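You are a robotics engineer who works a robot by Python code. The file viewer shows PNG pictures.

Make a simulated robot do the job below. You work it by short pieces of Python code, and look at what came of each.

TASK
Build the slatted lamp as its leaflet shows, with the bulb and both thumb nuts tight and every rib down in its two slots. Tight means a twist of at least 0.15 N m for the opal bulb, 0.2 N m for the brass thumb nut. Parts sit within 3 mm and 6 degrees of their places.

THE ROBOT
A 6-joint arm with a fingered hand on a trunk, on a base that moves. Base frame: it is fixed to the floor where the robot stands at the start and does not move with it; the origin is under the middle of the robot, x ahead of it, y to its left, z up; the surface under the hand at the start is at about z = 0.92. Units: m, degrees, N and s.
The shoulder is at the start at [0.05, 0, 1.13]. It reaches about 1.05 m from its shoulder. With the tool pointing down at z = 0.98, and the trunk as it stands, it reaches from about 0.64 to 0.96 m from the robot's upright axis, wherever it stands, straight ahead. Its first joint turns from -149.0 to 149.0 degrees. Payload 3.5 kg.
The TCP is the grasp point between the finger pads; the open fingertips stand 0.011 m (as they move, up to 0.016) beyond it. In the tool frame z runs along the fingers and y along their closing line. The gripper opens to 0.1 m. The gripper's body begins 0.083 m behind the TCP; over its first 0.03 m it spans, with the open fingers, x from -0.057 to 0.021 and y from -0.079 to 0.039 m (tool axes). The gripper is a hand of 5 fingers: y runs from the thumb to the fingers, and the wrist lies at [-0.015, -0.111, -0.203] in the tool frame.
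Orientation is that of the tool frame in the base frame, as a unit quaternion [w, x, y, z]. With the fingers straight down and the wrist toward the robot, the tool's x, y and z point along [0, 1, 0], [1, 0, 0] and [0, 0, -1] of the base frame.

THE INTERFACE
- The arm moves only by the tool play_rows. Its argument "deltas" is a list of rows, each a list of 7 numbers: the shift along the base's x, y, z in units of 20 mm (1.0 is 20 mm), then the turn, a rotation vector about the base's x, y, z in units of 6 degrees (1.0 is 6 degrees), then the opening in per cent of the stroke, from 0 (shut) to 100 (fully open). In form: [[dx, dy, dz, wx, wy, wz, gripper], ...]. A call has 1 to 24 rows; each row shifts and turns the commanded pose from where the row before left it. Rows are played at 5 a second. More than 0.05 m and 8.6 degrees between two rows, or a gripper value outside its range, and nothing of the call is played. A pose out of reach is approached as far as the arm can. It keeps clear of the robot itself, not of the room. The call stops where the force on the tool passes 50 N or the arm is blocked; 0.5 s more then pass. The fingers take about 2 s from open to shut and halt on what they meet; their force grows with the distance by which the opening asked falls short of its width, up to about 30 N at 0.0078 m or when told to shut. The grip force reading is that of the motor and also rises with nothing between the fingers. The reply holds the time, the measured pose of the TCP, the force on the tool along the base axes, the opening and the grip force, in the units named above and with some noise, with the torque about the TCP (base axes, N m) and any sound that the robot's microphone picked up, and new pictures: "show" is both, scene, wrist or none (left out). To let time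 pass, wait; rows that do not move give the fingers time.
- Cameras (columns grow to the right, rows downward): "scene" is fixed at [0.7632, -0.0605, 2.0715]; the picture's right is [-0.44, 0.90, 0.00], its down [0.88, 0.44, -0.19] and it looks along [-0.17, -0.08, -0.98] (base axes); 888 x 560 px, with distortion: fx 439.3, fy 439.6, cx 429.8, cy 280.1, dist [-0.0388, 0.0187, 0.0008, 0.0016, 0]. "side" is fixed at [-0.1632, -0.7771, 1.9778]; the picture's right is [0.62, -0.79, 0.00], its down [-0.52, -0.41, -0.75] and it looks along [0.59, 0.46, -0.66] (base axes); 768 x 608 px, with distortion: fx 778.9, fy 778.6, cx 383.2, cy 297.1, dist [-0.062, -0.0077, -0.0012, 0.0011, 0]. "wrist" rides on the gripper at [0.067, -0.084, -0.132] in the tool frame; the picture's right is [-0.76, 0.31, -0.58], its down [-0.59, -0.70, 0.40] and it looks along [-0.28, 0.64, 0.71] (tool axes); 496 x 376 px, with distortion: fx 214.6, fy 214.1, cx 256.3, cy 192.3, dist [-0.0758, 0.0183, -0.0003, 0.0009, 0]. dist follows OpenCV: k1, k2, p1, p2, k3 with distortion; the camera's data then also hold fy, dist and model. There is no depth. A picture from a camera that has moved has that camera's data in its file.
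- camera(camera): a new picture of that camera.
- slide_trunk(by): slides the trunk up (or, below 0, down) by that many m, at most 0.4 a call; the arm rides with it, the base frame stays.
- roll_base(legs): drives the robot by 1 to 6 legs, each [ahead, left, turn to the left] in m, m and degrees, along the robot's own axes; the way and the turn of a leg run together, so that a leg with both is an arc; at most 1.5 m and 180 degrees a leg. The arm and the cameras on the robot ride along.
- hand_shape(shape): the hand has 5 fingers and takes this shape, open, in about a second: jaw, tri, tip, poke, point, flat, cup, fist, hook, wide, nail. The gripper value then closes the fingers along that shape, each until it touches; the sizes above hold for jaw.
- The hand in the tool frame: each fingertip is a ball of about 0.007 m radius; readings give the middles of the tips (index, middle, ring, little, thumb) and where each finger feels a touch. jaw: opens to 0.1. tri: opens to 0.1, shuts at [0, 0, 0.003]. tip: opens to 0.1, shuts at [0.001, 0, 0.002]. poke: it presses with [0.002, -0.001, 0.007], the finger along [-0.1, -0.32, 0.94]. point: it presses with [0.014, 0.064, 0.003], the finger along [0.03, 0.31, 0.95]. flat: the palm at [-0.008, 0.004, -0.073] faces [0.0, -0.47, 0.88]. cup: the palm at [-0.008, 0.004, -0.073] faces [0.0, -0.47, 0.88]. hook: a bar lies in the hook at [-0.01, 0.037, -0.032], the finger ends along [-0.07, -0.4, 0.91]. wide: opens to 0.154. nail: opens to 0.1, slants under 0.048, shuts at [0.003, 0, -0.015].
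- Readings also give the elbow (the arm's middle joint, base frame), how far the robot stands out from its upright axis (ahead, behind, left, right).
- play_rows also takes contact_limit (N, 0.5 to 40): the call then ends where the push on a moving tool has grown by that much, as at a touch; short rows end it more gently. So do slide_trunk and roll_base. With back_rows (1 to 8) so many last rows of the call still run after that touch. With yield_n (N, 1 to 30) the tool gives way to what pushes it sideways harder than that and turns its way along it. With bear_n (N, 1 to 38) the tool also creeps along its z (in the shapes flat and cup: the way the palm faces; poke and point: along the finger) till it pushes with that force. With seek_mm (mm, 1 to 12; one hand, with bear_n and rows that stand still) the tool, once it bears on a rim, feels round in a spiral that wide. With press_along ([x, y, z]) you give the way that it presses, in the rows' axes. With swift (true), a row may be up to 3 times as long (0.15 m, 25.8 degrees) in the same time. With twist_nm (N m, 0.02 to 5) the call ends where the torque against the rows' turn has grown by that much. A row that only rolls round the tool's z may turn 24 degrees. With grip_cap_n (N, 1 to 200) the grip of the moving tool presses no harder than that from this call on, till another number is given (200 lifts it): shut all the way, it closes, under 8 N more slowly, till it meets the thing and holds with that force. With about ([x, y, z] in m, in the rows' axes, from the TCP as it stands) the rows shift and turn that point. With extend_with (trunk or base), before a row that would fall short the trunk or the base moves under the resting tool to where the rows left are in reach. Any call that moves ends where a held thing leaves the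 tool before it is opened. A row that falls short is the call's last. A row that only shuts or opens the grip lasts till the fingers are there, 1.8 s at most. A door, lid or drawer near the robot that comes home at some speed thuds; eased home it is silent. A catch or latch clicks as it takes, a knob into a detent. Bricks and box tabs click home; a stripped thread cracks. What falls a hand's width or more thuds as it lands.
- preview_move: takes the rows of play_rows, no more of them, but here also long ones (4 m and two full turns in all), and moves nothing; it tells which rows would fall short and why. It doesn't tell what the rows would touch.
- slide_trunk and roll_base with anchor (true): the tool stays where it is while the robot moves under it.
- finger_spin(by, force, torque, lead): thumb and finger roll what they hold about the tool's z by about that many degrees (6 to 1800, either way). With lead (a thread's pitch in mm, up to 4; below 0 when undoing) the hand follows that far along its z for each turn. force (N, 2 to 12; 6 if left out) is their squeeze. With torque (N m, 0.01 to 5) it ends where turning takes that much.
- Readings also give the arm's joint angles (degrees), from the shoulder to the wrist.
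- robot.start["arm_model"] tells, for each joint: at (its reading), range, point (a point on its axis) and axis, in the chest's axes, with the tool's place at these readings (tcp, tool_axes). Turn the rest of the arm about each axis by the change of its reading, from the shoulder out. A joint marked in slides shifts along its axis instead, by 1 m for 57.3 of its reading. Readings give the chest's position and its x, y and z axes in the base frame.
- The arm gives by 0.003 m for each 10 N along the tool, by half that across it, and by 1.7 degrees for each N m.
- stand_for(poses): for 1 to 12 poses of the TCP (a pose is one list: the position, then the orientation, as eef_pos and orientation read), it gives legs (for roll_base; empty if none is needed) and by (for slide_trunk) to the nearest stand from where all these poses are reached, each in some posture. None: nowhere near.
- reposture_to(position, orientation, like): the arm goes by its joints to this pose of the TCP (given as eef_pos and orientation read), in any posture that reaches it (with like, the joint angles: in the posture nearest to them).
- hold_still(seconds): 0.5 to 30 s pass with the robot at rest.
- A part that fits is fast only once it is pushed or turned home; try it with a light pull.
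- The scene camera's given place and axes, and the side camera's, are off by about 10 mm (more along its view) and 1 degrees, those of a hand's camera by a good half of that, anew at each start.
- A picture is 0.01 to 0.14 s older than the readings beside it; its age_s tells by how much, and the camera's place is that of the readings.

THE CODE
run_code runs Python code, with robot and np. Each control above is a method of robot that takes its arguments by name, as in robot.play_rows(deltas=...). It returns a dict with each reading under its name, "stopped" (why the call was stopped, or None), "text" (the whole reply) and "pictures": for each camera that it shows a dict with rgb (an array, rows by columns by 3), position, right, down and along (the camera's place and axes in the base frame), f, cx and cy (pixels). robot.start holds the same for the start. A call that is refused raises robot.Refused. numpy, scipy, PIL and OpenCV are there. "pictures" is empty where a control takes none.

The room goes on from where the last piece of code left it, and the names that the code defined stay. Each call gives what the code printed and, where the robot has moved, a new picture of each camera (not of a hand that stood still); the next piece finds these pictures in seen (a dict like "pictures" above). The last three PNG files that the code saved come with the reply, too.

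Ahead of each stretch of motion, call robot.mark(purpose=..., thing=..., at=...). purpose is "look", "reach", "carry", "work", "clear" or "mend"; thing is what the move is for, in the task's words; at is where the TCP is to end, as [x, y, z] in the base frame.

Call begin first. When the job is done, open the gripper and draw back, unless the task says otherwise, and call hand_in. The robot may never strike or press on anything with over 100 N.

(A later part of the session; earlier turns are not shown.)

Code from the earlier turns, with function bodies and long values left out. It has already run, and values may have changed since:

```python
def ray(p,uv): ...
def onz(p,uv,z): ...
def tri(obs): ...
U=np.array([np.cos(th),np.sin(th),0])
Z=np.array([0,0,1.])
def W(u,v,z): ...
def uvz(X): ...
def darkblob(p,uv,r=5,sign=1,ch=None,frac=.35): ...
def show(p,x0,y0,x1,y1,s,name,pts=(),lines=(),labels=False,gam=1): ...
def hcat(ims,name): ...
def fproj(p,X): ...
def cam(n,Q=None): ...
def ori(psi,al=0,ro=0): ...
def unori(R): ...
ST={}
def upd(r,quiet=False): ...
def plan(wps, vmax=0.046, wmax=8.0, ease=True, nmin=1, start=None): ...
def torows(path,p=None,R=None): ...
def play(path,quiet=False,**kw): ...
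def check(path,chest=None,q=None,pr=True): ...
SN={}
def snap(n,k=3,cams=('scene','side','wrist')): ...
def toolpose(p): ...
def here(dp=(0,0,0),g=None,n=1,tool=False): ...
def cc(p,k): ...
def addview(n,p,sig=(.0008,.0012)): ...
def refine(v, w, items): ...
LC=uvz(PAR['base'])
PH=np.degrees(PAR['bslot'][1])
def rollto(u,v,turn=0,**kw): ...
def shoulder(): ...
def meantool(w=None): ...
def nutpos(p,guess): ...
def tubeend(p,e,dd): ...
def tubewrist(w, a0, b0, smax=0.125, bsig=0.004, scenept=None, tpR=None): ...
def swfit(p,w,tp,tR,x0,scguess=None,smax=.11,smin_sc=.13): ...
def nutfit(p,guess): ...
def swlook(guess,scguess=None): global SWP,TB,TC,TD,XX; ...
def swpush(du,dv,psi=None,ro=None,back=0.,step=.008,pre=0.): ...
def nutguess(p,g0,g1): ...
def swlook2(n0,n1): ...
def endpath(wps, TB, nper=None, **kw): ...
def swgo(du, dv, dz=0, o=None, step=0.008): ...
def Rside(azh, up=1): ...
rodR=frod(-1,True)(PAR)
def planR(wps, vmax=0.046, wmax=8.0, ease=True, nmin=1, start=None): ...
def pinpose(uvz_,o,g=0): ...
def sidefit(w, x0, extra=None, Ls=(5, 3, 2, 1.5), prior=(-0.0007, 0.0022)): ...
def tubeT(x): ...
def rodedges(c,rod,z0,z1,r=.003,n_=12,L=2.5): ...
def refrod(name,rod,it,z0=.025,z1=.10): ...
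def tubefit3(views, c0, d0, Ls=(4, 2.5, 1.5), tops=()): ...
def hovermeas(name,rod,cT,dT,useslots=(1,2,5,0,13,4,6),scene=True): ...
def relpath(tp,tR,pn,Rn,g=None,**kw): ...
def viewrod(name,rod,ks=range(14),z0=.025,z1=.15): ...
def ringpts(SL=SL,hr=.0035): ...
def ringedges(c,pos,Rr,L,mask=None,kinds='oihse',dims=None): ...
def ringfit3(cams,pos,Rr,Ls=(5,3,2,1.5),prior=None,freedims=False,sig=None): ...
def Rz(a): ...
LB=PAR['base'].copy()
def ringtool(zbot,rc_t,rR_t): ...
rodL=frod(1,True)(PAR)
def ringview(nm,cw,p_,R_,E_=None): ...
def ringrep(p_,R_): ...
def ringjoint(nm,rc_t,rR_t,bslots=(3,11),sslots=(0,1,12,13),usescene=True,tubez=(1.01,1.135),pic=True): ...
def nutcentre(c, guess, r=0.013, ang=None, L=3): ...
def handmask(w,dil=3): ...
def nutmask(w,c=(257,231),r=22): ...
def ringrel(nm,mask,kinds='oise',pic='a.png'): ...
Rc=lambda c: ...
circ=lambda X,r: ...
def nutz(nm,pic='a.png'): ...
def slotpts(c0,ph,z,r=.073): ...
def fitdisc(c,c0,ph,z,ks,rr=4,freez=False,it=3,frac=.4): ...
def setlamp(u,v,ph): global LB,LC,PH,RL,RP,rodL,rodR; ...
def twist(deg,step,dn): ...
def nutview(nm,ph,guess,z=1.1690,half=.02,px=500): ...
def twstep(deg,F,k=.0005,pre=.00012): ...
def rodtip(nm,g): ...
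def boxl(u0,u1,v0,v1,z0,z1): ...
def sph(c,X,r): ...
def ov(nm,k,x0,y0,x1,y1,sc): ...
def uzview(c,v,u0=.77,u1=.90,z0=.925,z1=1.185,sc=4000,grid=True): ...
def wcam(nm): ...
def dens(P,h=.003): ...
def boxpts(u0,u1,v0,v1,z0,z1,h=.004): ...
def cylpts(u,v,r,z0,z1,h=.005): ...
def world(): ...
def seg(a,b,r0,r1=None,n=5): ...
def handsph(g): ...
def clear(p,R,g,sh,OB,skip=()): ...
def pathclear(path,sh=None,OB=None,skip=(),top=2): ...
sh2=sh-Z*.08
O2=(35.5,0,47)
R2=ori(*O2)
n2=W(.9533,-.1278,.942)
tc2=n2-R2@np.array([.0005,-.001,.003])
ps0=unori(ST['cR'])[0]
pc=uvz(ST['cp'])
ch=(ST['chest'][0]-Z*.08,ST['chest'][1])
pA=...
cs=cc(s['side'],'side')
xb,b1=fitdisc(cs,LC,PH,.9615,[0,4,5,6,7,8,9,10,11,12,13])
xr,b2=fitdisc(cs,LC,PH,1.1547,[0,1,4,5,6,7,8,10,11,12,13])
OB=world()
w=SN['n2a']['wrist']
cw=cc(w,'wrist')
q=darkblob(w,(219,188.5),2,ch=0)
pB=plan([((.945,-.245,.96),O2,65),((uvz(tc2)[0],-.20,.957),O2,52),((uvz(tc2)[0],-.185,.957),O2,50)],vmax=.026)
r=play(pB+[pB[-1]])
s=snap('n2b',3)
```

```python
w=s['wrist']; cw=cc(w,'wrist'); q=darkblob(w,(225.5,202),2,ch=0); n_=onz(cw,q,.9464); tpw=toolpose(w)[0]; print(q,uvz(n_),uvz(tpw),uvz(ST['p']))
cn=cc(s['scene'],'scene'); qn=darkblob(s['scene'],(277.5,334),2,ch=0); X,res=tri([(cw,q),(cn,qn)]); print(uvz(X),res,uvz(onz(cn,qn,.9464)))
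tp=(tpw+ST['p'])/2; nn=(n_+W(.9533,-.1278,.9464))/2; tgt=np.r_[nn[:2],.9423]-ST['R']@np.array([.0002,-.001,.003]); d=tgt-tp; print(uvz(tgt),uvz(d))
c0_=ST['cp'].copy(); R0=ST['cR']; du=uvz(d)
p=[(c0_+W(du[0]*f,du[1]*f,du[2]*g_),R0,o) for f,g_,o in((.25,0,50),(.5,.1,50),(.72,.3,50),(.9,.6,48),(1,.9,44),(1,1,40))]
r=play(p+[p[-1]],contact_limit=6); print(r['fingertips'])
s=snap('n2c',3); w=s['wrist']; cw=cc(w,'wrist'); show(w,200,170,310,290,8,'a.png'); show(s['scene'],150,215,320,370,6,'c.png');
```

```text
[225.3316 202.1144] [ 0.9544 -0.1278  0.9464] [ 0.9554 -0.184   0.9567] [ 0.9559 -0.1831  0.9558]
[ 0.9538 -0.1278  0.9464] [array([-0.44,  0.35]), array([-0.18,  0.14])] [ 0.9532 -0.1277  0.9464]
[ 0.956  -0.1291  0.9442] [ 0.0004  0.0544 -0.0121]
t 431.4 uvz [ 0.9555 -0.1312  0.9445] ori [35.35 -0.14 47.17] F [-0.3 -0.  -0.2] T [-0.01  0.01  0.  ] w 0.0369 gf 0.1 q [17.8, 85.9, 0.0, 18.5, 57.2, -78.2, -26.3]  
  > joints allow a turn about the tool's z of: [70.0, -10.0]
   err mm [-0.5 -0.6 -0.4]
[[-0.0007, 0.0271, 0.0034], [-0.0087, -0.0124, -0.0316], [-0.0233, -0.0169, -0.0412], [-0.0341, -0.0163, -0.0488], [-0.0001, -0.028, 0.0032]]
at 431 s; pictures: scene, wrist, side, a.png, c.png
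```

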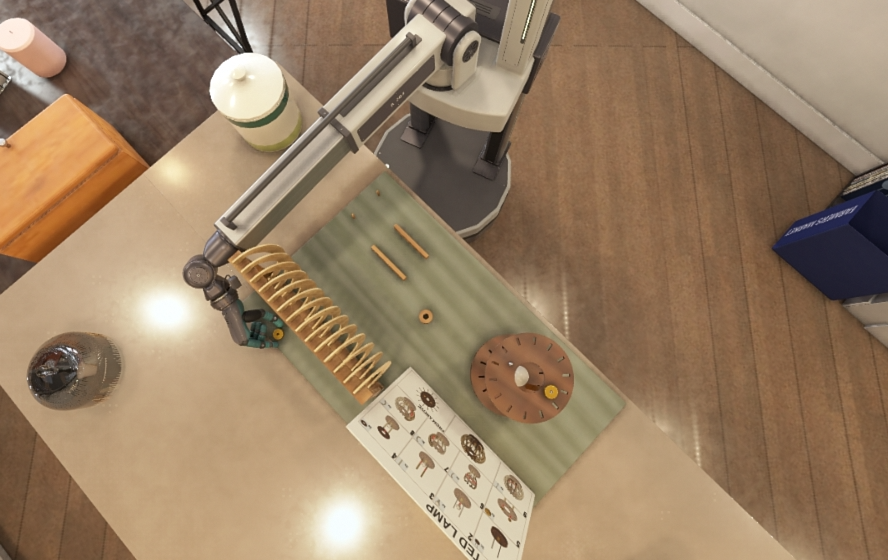

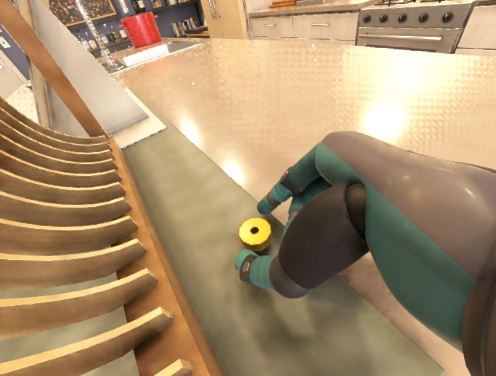

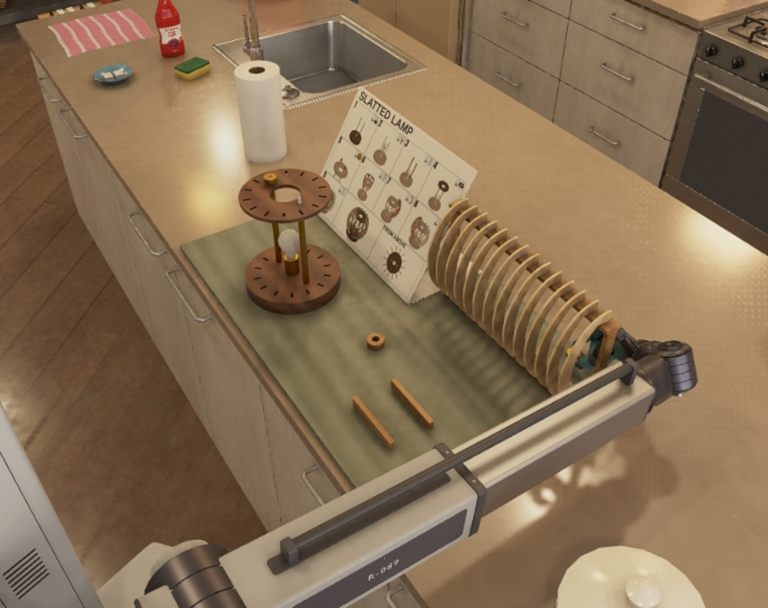

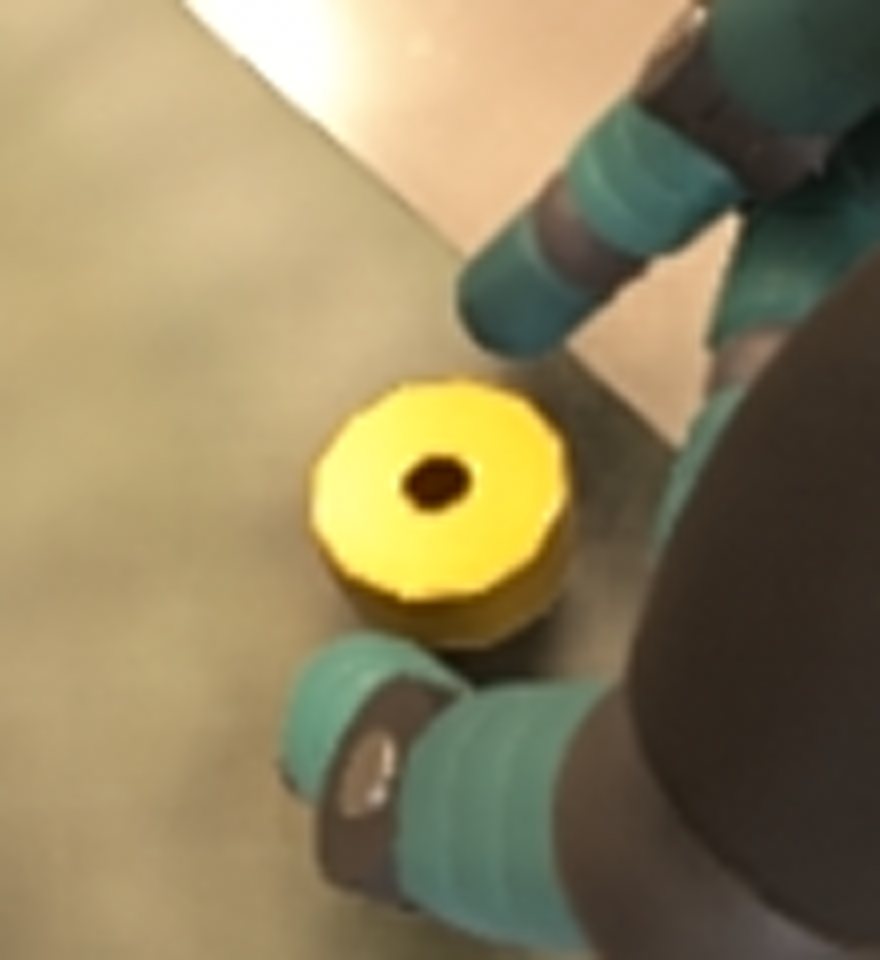

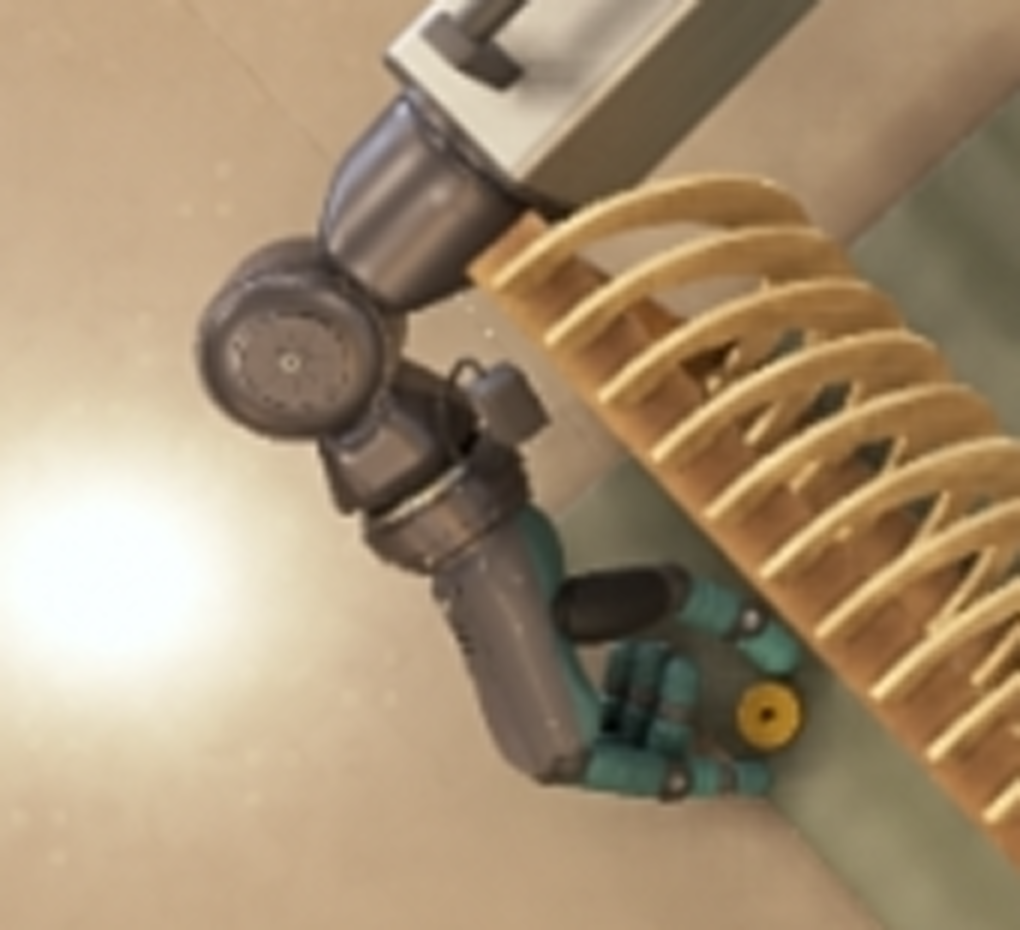

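```python
q=darkblob(w,(254,230),3,ch=0); n_=onz(cw,q,.9464); tpw,tRw=toolpose(w); print(q,uvz(n_),uvz(tpw),uvz(ST['p']))
cn=cc(s['scene'],'scene')
# the nut's wall centre in the tool frame: both by the wrist picture and by the readings
for tp_,nn_ in((tpw,n_),(ST['p'],W(.9536,-.1278,.9464))):
    e=np.r_[nn_[:2],.9423]-(tp_+tRw@np.array([.0002,-.001,.003])); f_=ST['R'][:,1]; l_=np.cross(Z,f_); print('along',round(e@f_*1e3,2),'left',round(e@l_*1e3,2),'up',round(e[2]*1e3,2),uvz(e))
e=np.r_[n_[:2],.9423]-(tpw+tRw@np.array([.0002,-.001,.003])); e2=W(.9536,-.1278,.9423)-(ST['p']+tRw@np.array([.0002,-.001,.003])); e=(2*e+e2)/3
r=play([(ST['cp']+e,ST['cR'],36)]*2+[(ST['cp']+e,ST['cR'],0)]*3,grip_cap_n=10); print(r['fingertips'])
s=snap('n2g',3); w=s['wrist']; cw=cc(w,'wrist'); show(w,200,170,310,290,8,'a.png');
```

```text
[254.5607 229.7254] [ 0.9539 -0.1278  0.9464] [ 0.956  -0.1296  0.9456] [ 0.9555 -0.1312  0.9445]
along 0.42 left 0.37 up -1.44 [ 0.0001  0.0005 -0.0014]
along 1.46 left 1.5 up -0.31 [ 0.0003  0.0021 -0.0003]
t 433.3 uvz [ 0.9557 -0.1291  0.9433] ori [35.35 -0.14 47.17] F [-0.6 -0.2  0.2] T [-0.04 -0.01 -0.01] w 0.0228 gf 10.0 q [17.8, 85.8, 0.0, 18.5, 57.2, -78.1, -26.4]  
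  > mean force: [0.13, -0.1, -0.17]
  > touch: [[-0.0003, 0.0111, 0.0012], -, -, -, [0.0015, -0.0128, 0.0031]]
  > joints allow a turn about the tool's z of: [70.0, -10.0]
   err mm [-0.5  0.5 -0.6]
[[0.0003, 0.0169, 0.0035], [-0.0086, -0.0136, -0.0399], [-0.0229, -0.0181, -0.0482], [-0.0313, -0.0176, -0.0566], [-0.0005, -0.0184, 0.0028]]
at 433 s; pictures: scene, wrist, side, a.png
```

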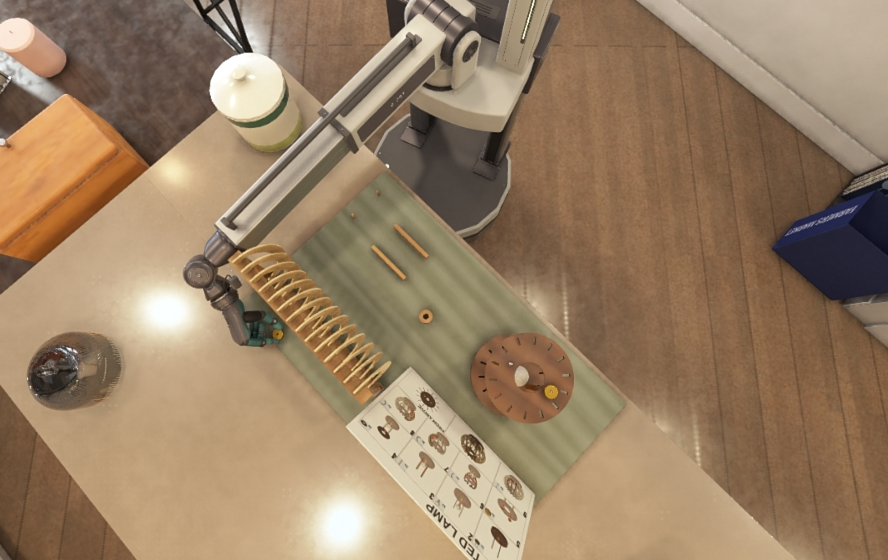

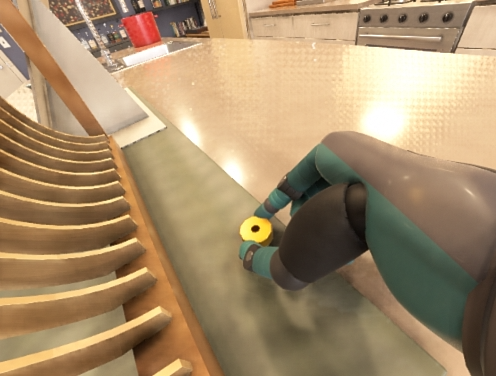

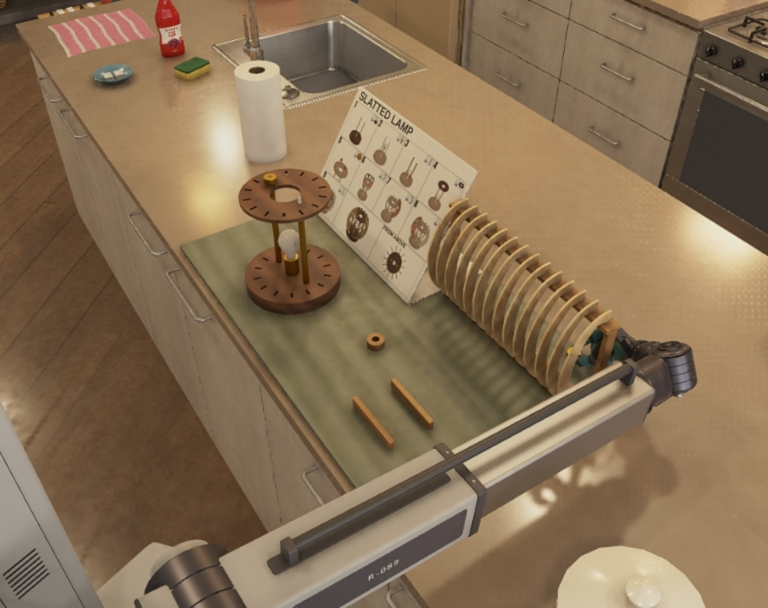

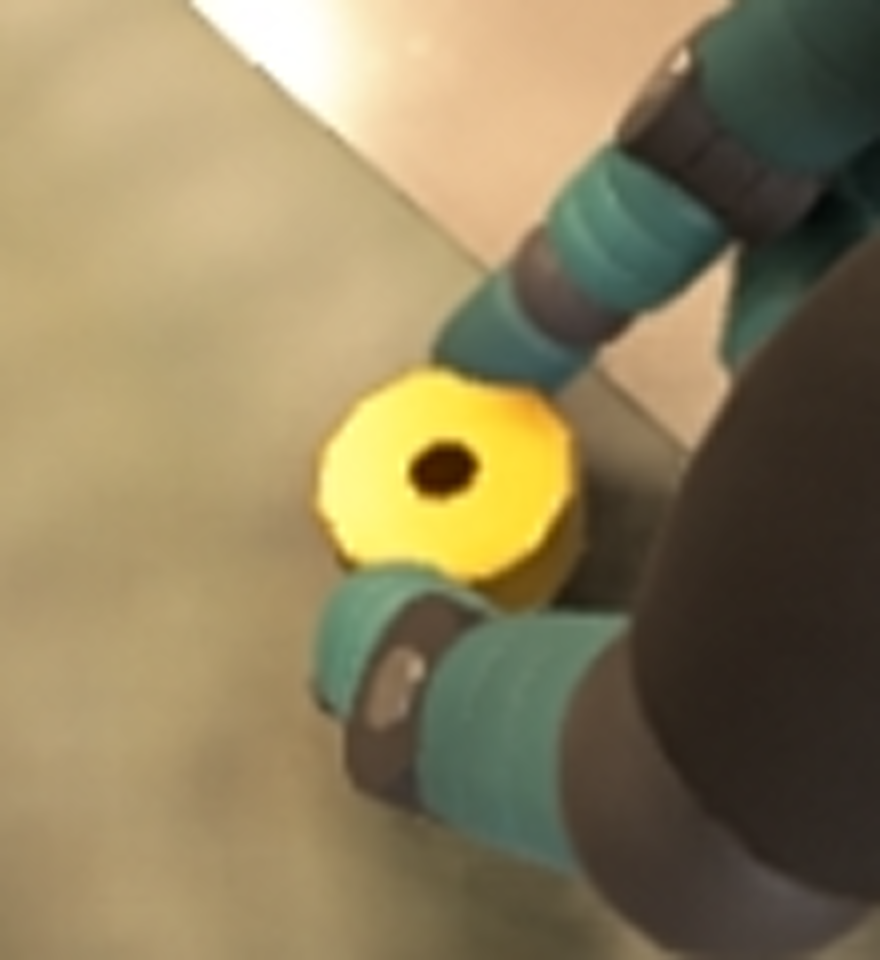

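```python
qg2=darkblob(w,(255,228.5),3,ch=0); Ng2=onz(cw,qg2,.9464); tpw,tRw=toolpose(w); tp=(tpw+ST['p'])/2
X,res=tri([(cw,qg2),(cc(s['scene'],'scene'),darkblob(s['scene'],(277.5,334),2,ch=0))]); print(qg2,uvz(Ng2),uvz(X),res,uvz(tpw))
Nc2=Rc(cw)@(Ng2-cw['position']); Nt2=tRw.T@(Ng2-tpw); print(np.linalg.norm(Nc2),Nt2, 'axis in tool',tRw.T@Z); AX2=tRw.T@Z
rr=uvz(rodR); sh=shoulder()+Z*.08
for ps in(0,15,25,35,50): pathclear([(W(rr[0],rr[1],1.171),ori(ps,0,47),24)],sh,OB,skip=[('index','nuts'),('thumb','nuts')],top=3)
pc=uvz(ST['cp'])
pC=plan([((pc[0],pc[1]-.003,.953),O2,0),((pc[0]-.001,-.20,.962),O2,0),((.935,-.29,.972),O2,0)],vmax=.03)
pD=plan([((.885,-.325,1.135),O2,0),((.795,-.25,1.235),(35,0,47),0),((.69,.03,1.25),(30,0,47),0),((rr[0]+.002,rr[1]-.002,1.197),(25,0,47),0)],start=(W(.935,-.29,1.052),R2,0),vmax=.042)
pathclear([(a,b,24) for a,b,_ in pC],None,OB); pathclear([(a,b,24) for a,b,_ in pD],sh,OB)
```

```text
[255.3074 228.2429] [ 0.9542 -0.1275  0.9464] [ 0.9537 -0.1287  0.9481] [array([ 0.03, -0.02]), array([ 0.01, -0.01])] [ 0.9554 -0.1291  0.9441]
0.17005900674940913 [ 0.003  -0.0001 -0.0001] axis in tool [ 0.7334 -0.0003 -0.6798]
[0.625 0.305 1.171] [-0. -0. 47.] L 0.609 m 37 [(7, 'thumb', 'lamp'), (7, 'index', 'lamp'), (11, 'curled', 'lamp')]
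[0.625 0.305 1.171] [15.  0. 47.] L 0.619 m 40 [(7, 'thumb', 'lamp'), (7, 'index', 'lamp'), (10, 'curled', 'lamp')]
[0.625 0.305 1.171] [25.  0. 47.] L 0.634 m 40 [(7, 'index', 'lamp'), (7, 'thumb', 'lamp'), (10, 'curled', 'lamp')]
[0.625 0.305 1.171] [35. -0. 47.] L 0.655 m 40 [(7, 'index', 'lamp'), (7, 'thumb', 'lamp'), (9, 'curled', 'lamp')]
[0.625 0.305 1.171] [50.  0. 47.] L 0.696 m 33 [(7, 'curled', 'lamp'), (7, 'thumb', 'lamp'), (7, 'index', 'lamp')]
[ 0.956 -0.139  0.956] [36.  0. 47.] L 0.800 m 3 [(15, 'index', 'table'), (15, 'thumb', 'table')]
[ 0.956 -0.168  0.959] [36.  0. 47.] L 0.800 m 3 [(17, 'cam', 'rackframe'), (19, 'index', 'table')]
[ 0.955 -0.196  0.962] [36.  0. 47.] L 0.800 m 3 [(21, 'index', 'table'), (21, 'thumb', 'table')]
[ 0.953 -0.224  0.965] [36.  0. 47.] L 0.800 m 3 [(24, 'index', 'table'), (24, 'thumb', 'table')]
[ 0.947 -0.252  0.968] [36.  0. 47.] L 0.797 m 4 [(27, 'index', 'table'), (34, 'curled', 'table')]
[ 0.939 -0.279  0.971] [36.  0. 47.] L 0.793 m 5 [(37, 'curled', 'table'), (41, 'index', 'table')]
[ 0.935 -0.29   0.972] [36.  0. 47.] L 0.791 m 6 [(38, 'curled', 'table'), (39, 'arm', 'jar')]
[ 0.925 -0.303  1.07 ] [36.  0. 47.] L 0.784 m 8 [(46, 'arm', 'jar'), (54, 'thumb', 'rackframe')]
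[ 0.907 -0.319  1.102] [36.  0. 47.] L 0.769 m 12 [(49, 'arm', 'jar'), (56, 'index', 'rackframe')]
[ 0.885 -0.325  1.136] [35. -0. 47.] L 0.751 m 17 [(50, 'index', 'rackframe'), (60, 'arm', 'jar')]
[ 0.861 -0.317  1.168] [35. -0. 47.] L 0.729 m 19 [(40, 'index', 'rackframe'), (58, 'index', 'ribs')]
[ 0.839 -0.3    1.197] [35. -0. 47.] L 0.707 m 18 [(43, 'index', 'rackframe'), (45, 'index', 'ribs')]
[ 0.816 -0.277  1.221] [35. -0. 47.] L 0.685 m 18 [(50, 'index', 'ribs'), (62, 'index', 'rackframe')]
[ 0.793 -0.247  1.235] [35.  0. 47.] L 0.660 m 19 [(65, 'curled', 'ribs'), (67, 'index', 'ribs')]
[ 0.773 -0.213  1.24 ] [35. -0. 47.] L 0.636 m 21 [(62, 'curled', 'ribs'), (78, 'curled', 'rackframe')]
[ 0.756 -0.176  1.243] [34.  0. 47.] L 0.616 m 24 [(71, 'curled', 'ribs'), (88, 'curled', 'rackframe')]
[ 0.741 -0.138  1.246] [33.  0. 47.] L 0.599 m 27 [(80, 'curled', 'ribs'), (95, 'palm', 'ribs')]
[ 0.728 -0.1    1.247] [33.  0. 47.] L 0.587 m 30 [(90, 'curled', 'ribs'), (103, 'palm', 'ribs')]
[ 0.716 -0.061  1.249] [32. -0. 47.] L 0.578 m 28 [(99, 'curled', 'ribs'), (110, 'palm', 'ribs')]
[ 0.705 -0.022  1.25 ] [31. -0. 47.] L 0.572 m 26 [(107, 'curled', 'ribs'), (117, 'palm', 'ribs')]
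[0.694 0.017 1.25 ] [30.  0. 47.] L 0.570 m 26 [(115, 'curled', 'ribs'), (124, 'palm', 'ribs')]
[0.683 0.056 1.249] [30. -0. 47.] L 0.570 m 26 [(123, 'curled', 'ribs'), (130, 'palm', 'ribs')]
[0.672 0.095 1.246] [29. -0. 47.] L 0.573 m 27 [(129, 'curled', 'ribs'), (135, 'palm', 'ribs')]
[0.662 0.134 1.24 ] [28. -0. 47.] L 0.579 m 28 [(134, 'curled', 'ribs'), (138, 'palm', 'ribs')]
[0.653 0.173 1.233] [27.  0. 47.] L 0.588 m 31 [(109, 'index', 'lamp'), (117, 'thumb', 'lamp')]
[0.644 0.211 1.224] [27. -0. 47.] L 0.599 m 34 [(75, 'index', 'lamp'), (82, 'thumb', 'lamp')]
[0.637 0.249 1.213] [26.  0. 47.] L 0.614 m 36 [(50, 'index', 'lamp'), (51, 'index', 'nuts')]
[0.63  0.288 1.202] [25.  0. 47.] L 0.631 m 37 [(25, 'index', 'nuts'), (26, 'thumb', 'nuts')]
[0.627 0.303 1.197] [25.  0. 47.] L 0.638 m 38 [(19, 'thumb', 'nuts'), (19, 'index', 'nuts')]
at 433 s; pictures: none, as the robot has not moved
```

```python
R3=ori(25,0,47); hov=rodR+Z*.027-R3@Nt2
robot.mark(purpose='carry',thing='second brass thumb nut',at=hov.tolist())
r=play([(ST['cp']+Z*.004,ST['cR'],0)]+pC)
if not r['stopped'] and r['width']>.02:
    r=upd(robot.slide_trunk(by=.08)); ST['cp']=ST['cp']+Z*.08
    pD=plan([((.885,-.325,1.135),O2,0),((.795,-.25,1.235),(35,0,47),0),((.69,.03,1.25),(30,0,47),0),(tuple(uvz(hov)),(25,0,47),0)],vmax=.042)
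    r=play(pD+[pD[-1]]*2); print(r['fingertips'])
s=snap('n2h',4); w=s['wrist']; cw=cc(w,'wrist'); show(w,140,130,370,360,4.4,'a.png'); show(s['side'],240,150,360,250,8,'b.png');
```

```text
t 435.3 uvz [ 0.9342 -0.29    0.9707] ori [35.41 -0.01 47.24] F [ 0.1  0.3 -0.4] T [-0.01 -0.03  0.03] w 0.0171 gf 9.6 q [29.4, 87.8, 0.0, 17.8, 57.1, -88.9, -31.1]  
  > touch: [[0.0003, 0.009, 0.0022], -, -, -, [0.0007, -0.0142, 0.0029]]
  > joints allow a turn about the tool's z of: [90.0, -10.0]
   err mm [-0.8 -0.  -1.3]
at 435 s; pictures: scene, wrist, side, a.png, b.png
```

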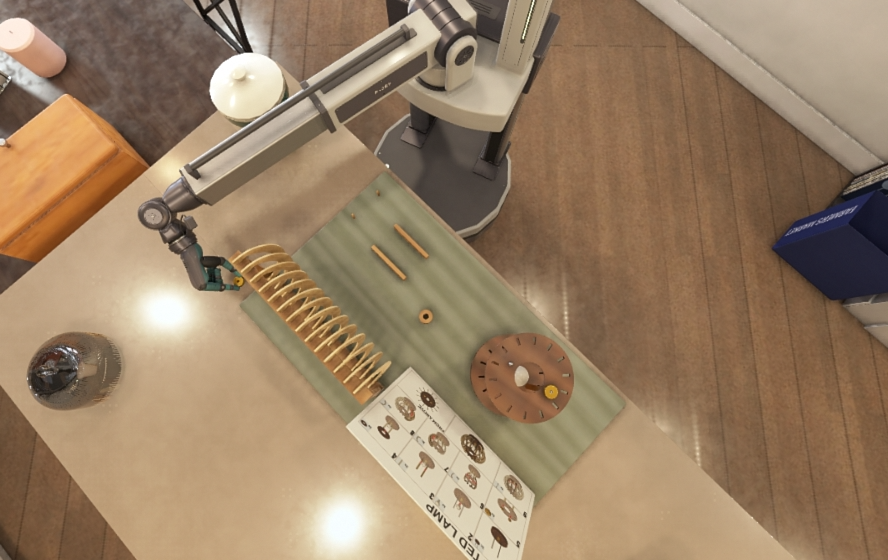

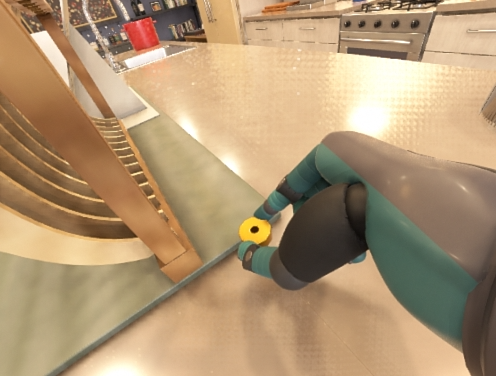

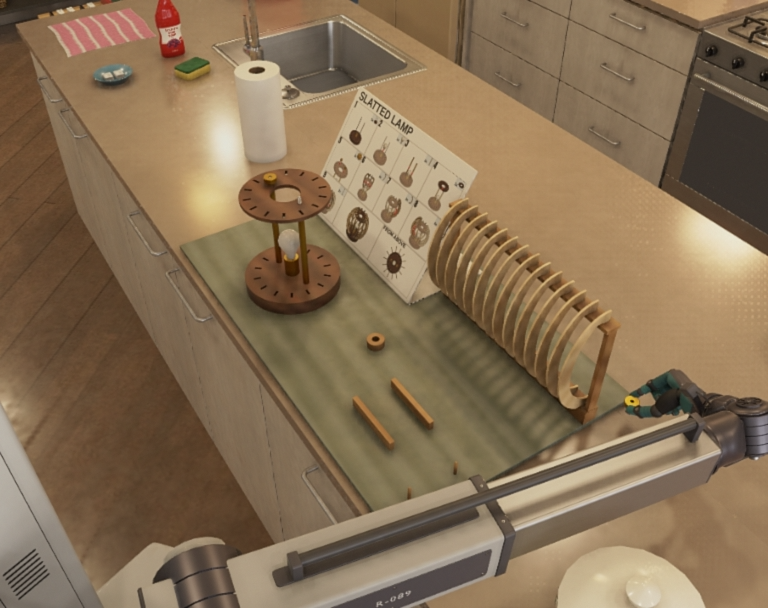

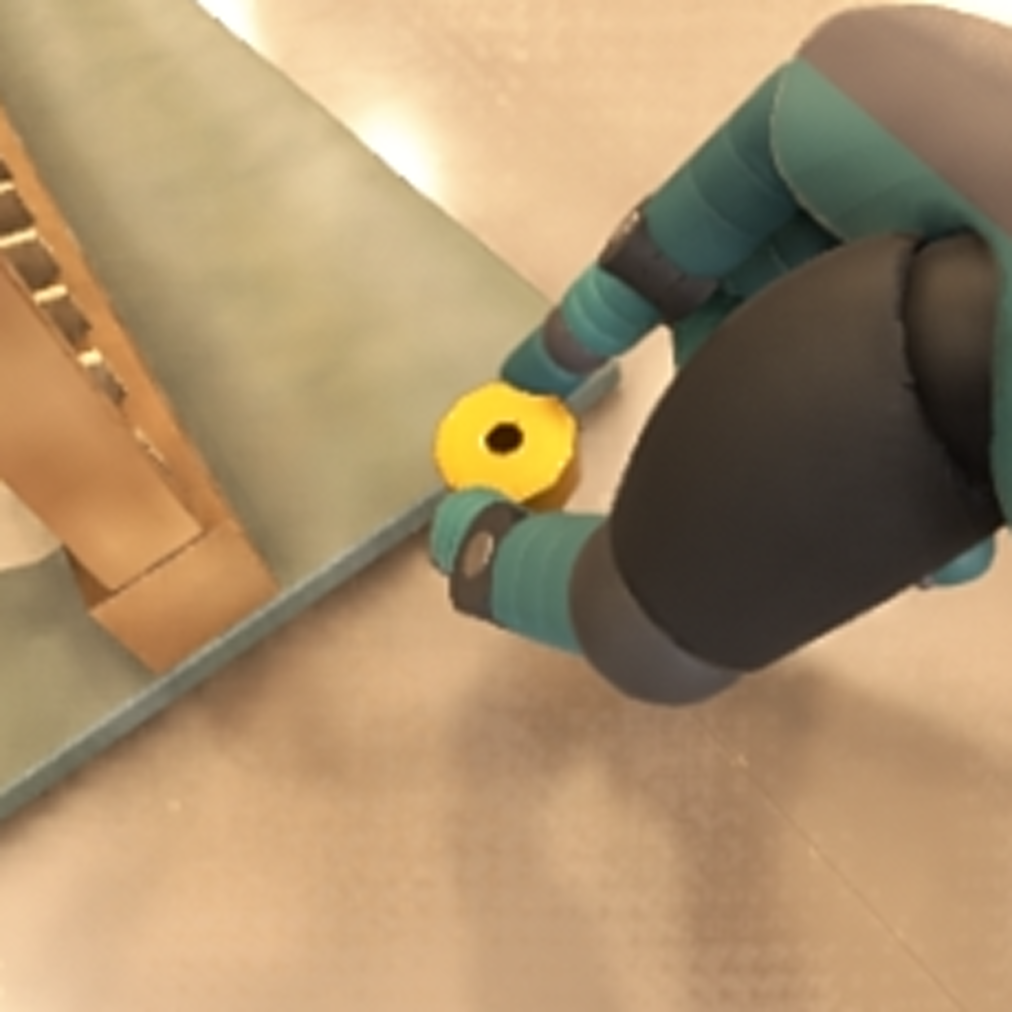

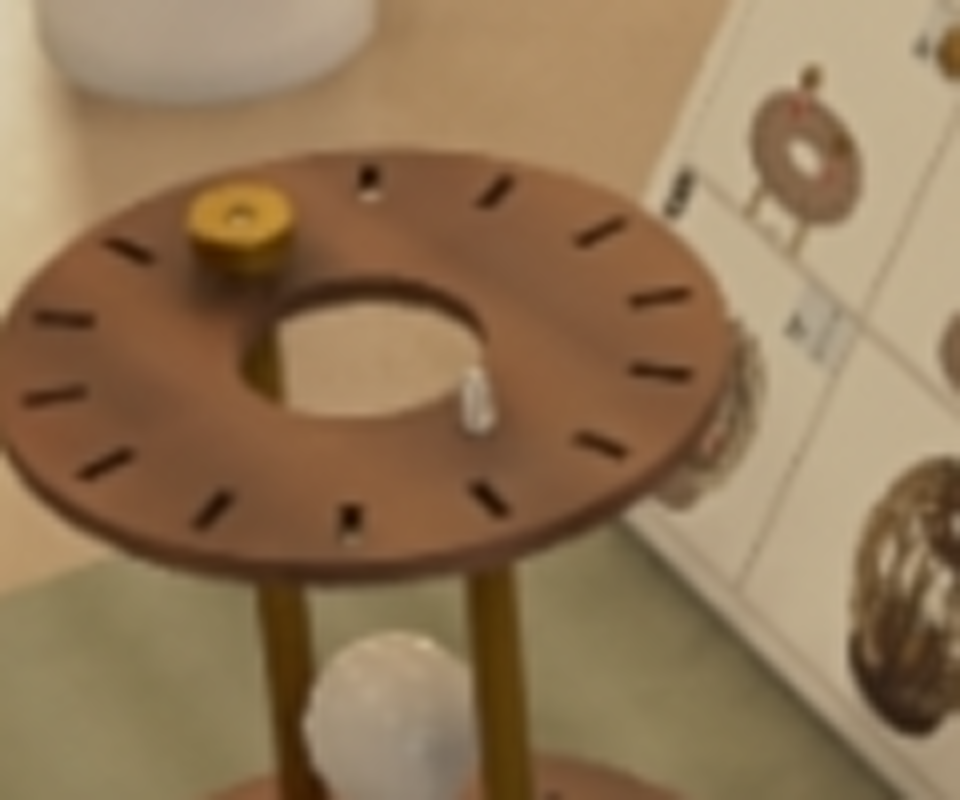

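```python
r=upd(robot.slide_trunk(by=.08)); ST['cp']=ST['cp']+Z*.08
pD=plan([((.885,-.325,1.135),O2,0),((.795,-.25,1.235),(35,0,47),0),((.69,.03,1.25),(30,0,47),0),(tuple(uvz(hov)),(25,0,47),0)],vmax=.042)
r=play(pD+[pD[-1]]*2); print(r['fingertips'])
s=snap('n2h',4); w=s['wrist']; cw=cc(w,'wrist'); show(w,140,130,370,360,4.4,'a.png'); show(s['side'],240,150,360,250,8,'b.png');
```

```text
t 436.9 uvz [ 0.9353 -0.2899  1.052 ] ori [35.41 -0.01 47.24] F [-0.3  0.6 -0.7] T [-0.03 -0.   -0.02] w 0.0172 gf 9.9 q [29.4, 88.0, 0.0, 17.9, 57.1, -89.1, -30.9]  
  > touch: [[0.0002, 0.0101, 0.0027], -, -, -, [0.0006, -0.0144, 0.0033]]
t 442.5 uvz [0.6248 0.3036 1.1925] ori [25.61  0.33 47.34] F [0.1 0.3 0. ] T [ 0.03 -0.01  0.06] w 0.0173 gf 10.2 q [-27.0, 100.3, 0.0, 9.0, 26.8, -48.4, 29.1]  
  > mean force: [0.01, 0.09, -0.57]
  > touch: [[0.0002, 0.0098, 0.0024], -, -, -, [0.0004, -0.014, 0.0028]]
  > joints allow a turn about the tool's z of: [110.0, -130.0]
   err mm [-1.1  0.2 -1.4]
[[0.0006, 0.0145, 0.0025], [-0.0079, -0.0159, -0.0489], [-0.0219, -0.0197, -0.0538], [-0.0313, -0.0172, -0.0627], [0.0009, -0.019, 0.0031]]
at 442 s; pictures: scene, wrist, side, a.png, b.png
```

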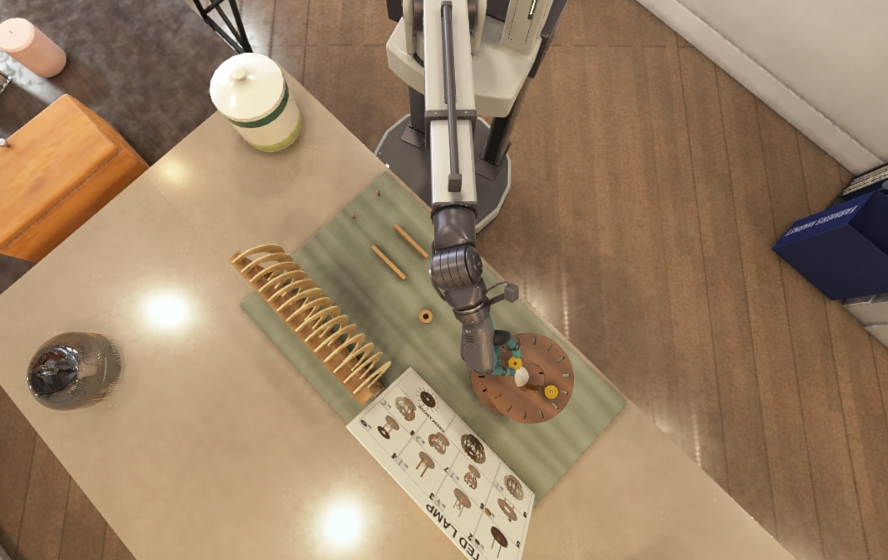

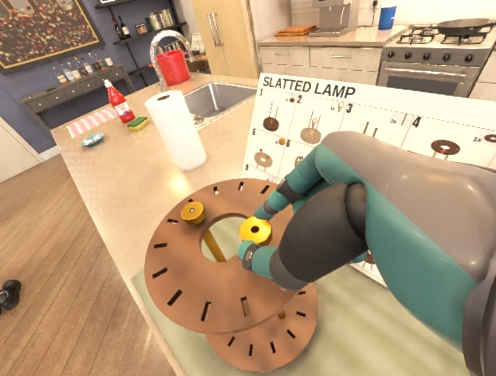

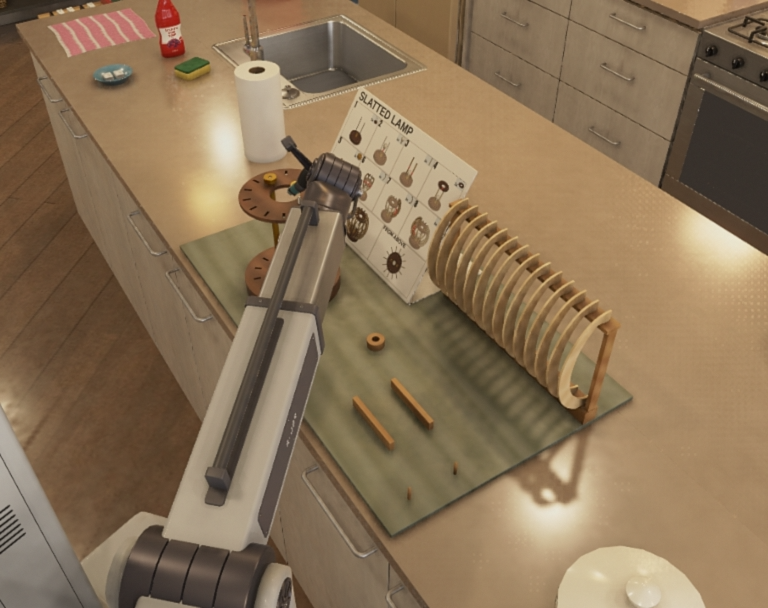

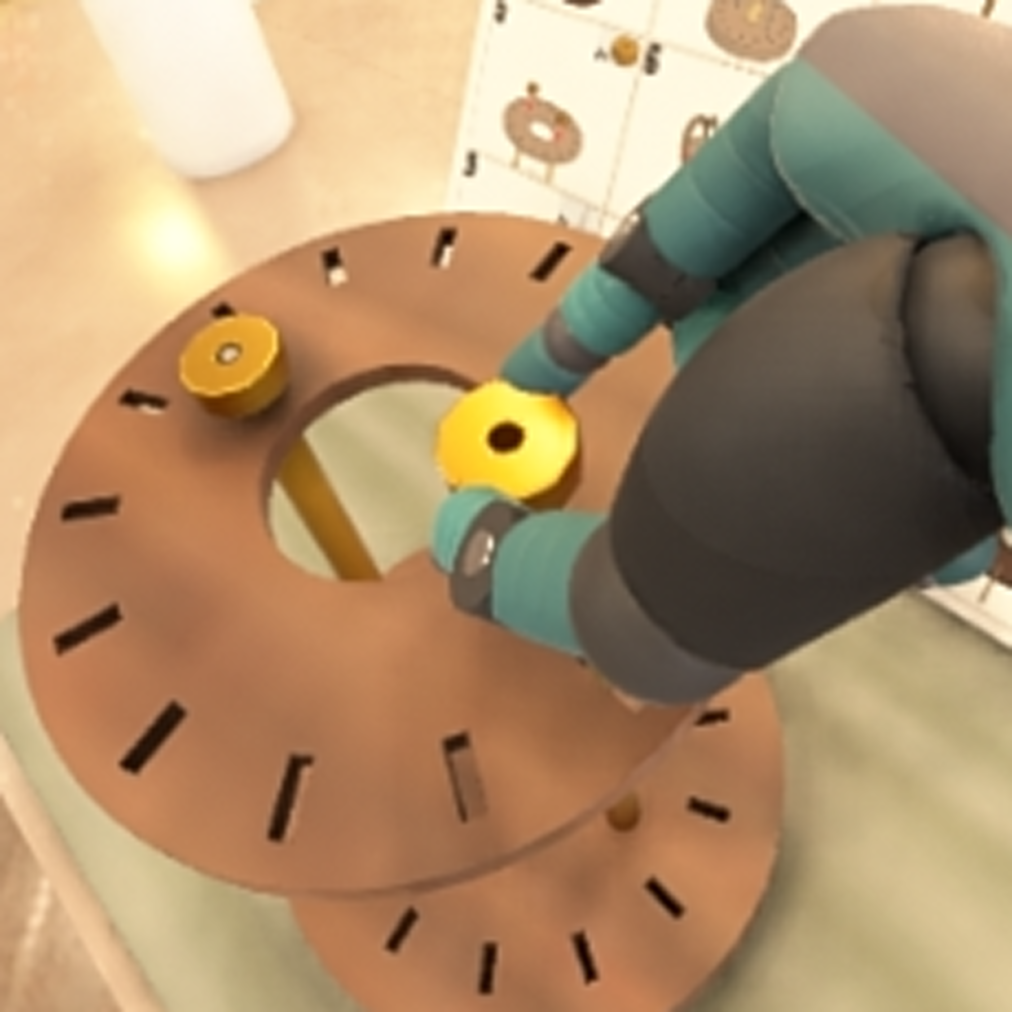

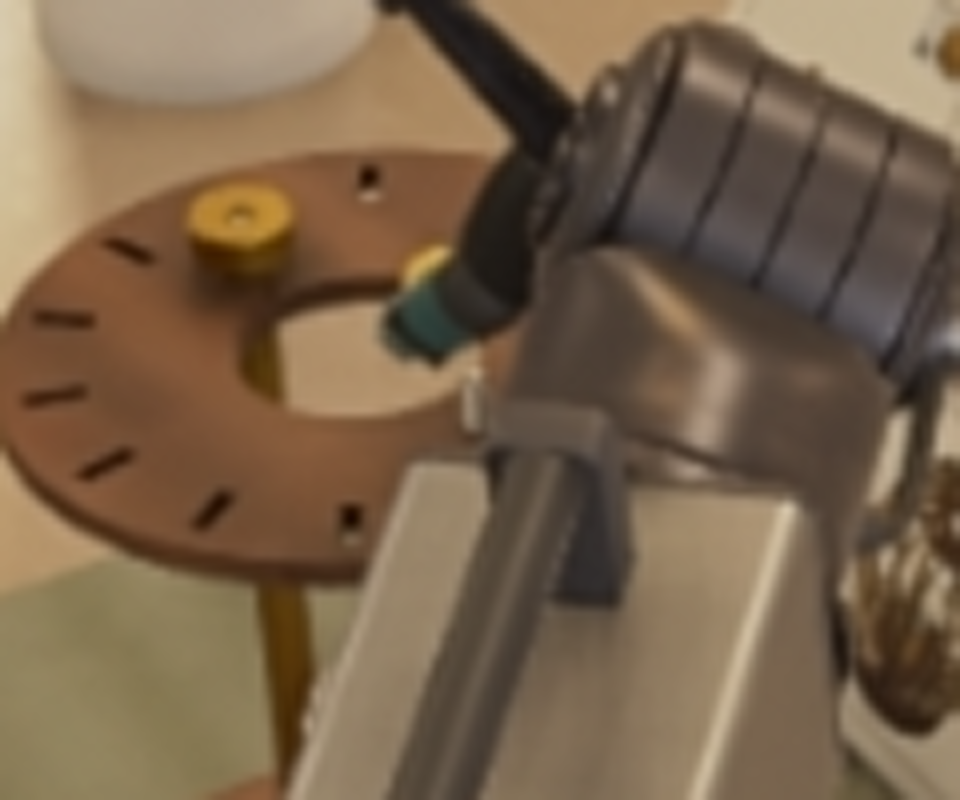

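```python
RINGC=np.array([.6174,.3500]); BASEC=np.array([.6177,.3510])
def lampview(nm,rks,bks,extra=(),tol=3,pic=None,box=(140,130,370,376)):
    w=SN[nm]['wrist']; addview(nm,w,sig=(.001,.003)); c0=cam(nm); it=[]
    for X,ks in((slotpts(RINGC,PH,1.1547),rks),(slotpts(BASEC,PH,.9615),bks)):
        for k in ks:
            q=fproj(c0,X[k])[0]; d=(X[k]-c0['position'])@c0['along']; rr_=int(np.clip(.0105*214/d+2,4,20))
            if not(rr_+2<q[0]<493-rr_ and rr_+2<q[1]<373-rr_): continue
            try: b=darkblob(w,q,rr_,frac=.45)
            except Exception: continue
            if np.linalg.norm(b-q)<tol: it.append((X[k],b,k))
    it+=[(a,b,-1) for a,b in extra]
    c=refine(nm,w,[(a,b) for a,b,_ in it]); print([(k,(b-fproj(c,a)[0]).round(1).tolist()) for a,b,k in it])
    if pic: show(w,*box,4.2,pic,pts=[b for a,b,k in it])
    return c
setlamp(*((RINGC+BASEC)/2),9.26); rodR=np.r_[(W(*RINGC,0)-(rodL-LB))[:2],1.1692]; rodL=np.r_[(2*W(*RINGC,0)-rodR)[:2],1.1692]; print(uvz(rodL),uvz(rodR))
qL=darkblob(w,(191.7,210),2,sign=-1,ch=2)
c=lampview('n2h',[0,5,6,7,8],[7,8,9,10,11],extra=[(rodL,qL)],pic='a.png')
qn=darkblob(w,(255,228.5),3,ch=0); v=ray(c,qn); N=c['position']+v/np.linalg.norm(v)*np.linalg.norm(Nc2); print(qn,qg2,'nut top',uvz(N),'off',(uvz(N-rodR)*1e3).round(2))
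cn=cc(s['scene'],'scene'); qs=darkblob(s['scene'],(515,363),2,ch=0); X,res=tri([(c,qn),(cn,qs)]); print(uvz(X),res, uvz(onz(cn,qs,N[2])), 'left nut by scene',uvz(onz(cn,darkblob(s['scene'],(551.3,392.2),2,sign=-1,ch=2),1.1692)))
an=np.linspace(0,2*np.pi,25); ax=toolpose(w)[1]@AX2; e1=np.cross(ax,U); e1/=np.linalg.norm(e1); e2=np.cross(ax,e1)
ring_=lambda c,X,r:fproj(c,X+r*(np.outer(np.cos(an),e1)+np.outer(np.sin(an),e2)))
a=show(w,230,208,282,252,17,None,lines=[ring_(c,N,.0127),ring_(c,N-ax*.011,.0127),ring_(c,N,.003)]); b=show(SN['n2g']['wrist'],230,208,282,252,17,None); hcat([a,b],'b.png')
```

```text
[0.6101 0.3959 1.1692] [0.625  0.3051 1.1692]
[0.61   0.3954 1.1692] [0.6248 0.3046 1.1692]
n2h delta [ 0.2  1.   0.7 -1.6  3.   0.7] rms px 0.21
[(0, [-0.1, -0.1]), (5, [-0.2, 0.0]), (6, [0.5, -0.1]), (7, [0.1, 0.2]), (8, [-0.6, -0.0]), (7, [-0.0, -0.1]), (8, [0.0, 0.2]), (9, [0.1, 0.0]), (10, [-0.1, 0.1]), (11, [0.1, 0.0]), (-1, [0.1, -0.3])]
[253.9774 229.1315] [255.3074 228.2429] nut top [0.6235 0.3065 1.1947] off [-1.33  1.86 25.51]
[0.6233 0.3065 1.1948] [array([-0.21, -0.  ]), array([-0.09, -0.  ])] [0.6232 0.3067 1.1947] left nut by scene [0.6105 0.3971 1.1692]
at 442 s; pictures: a.png, b.png
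```

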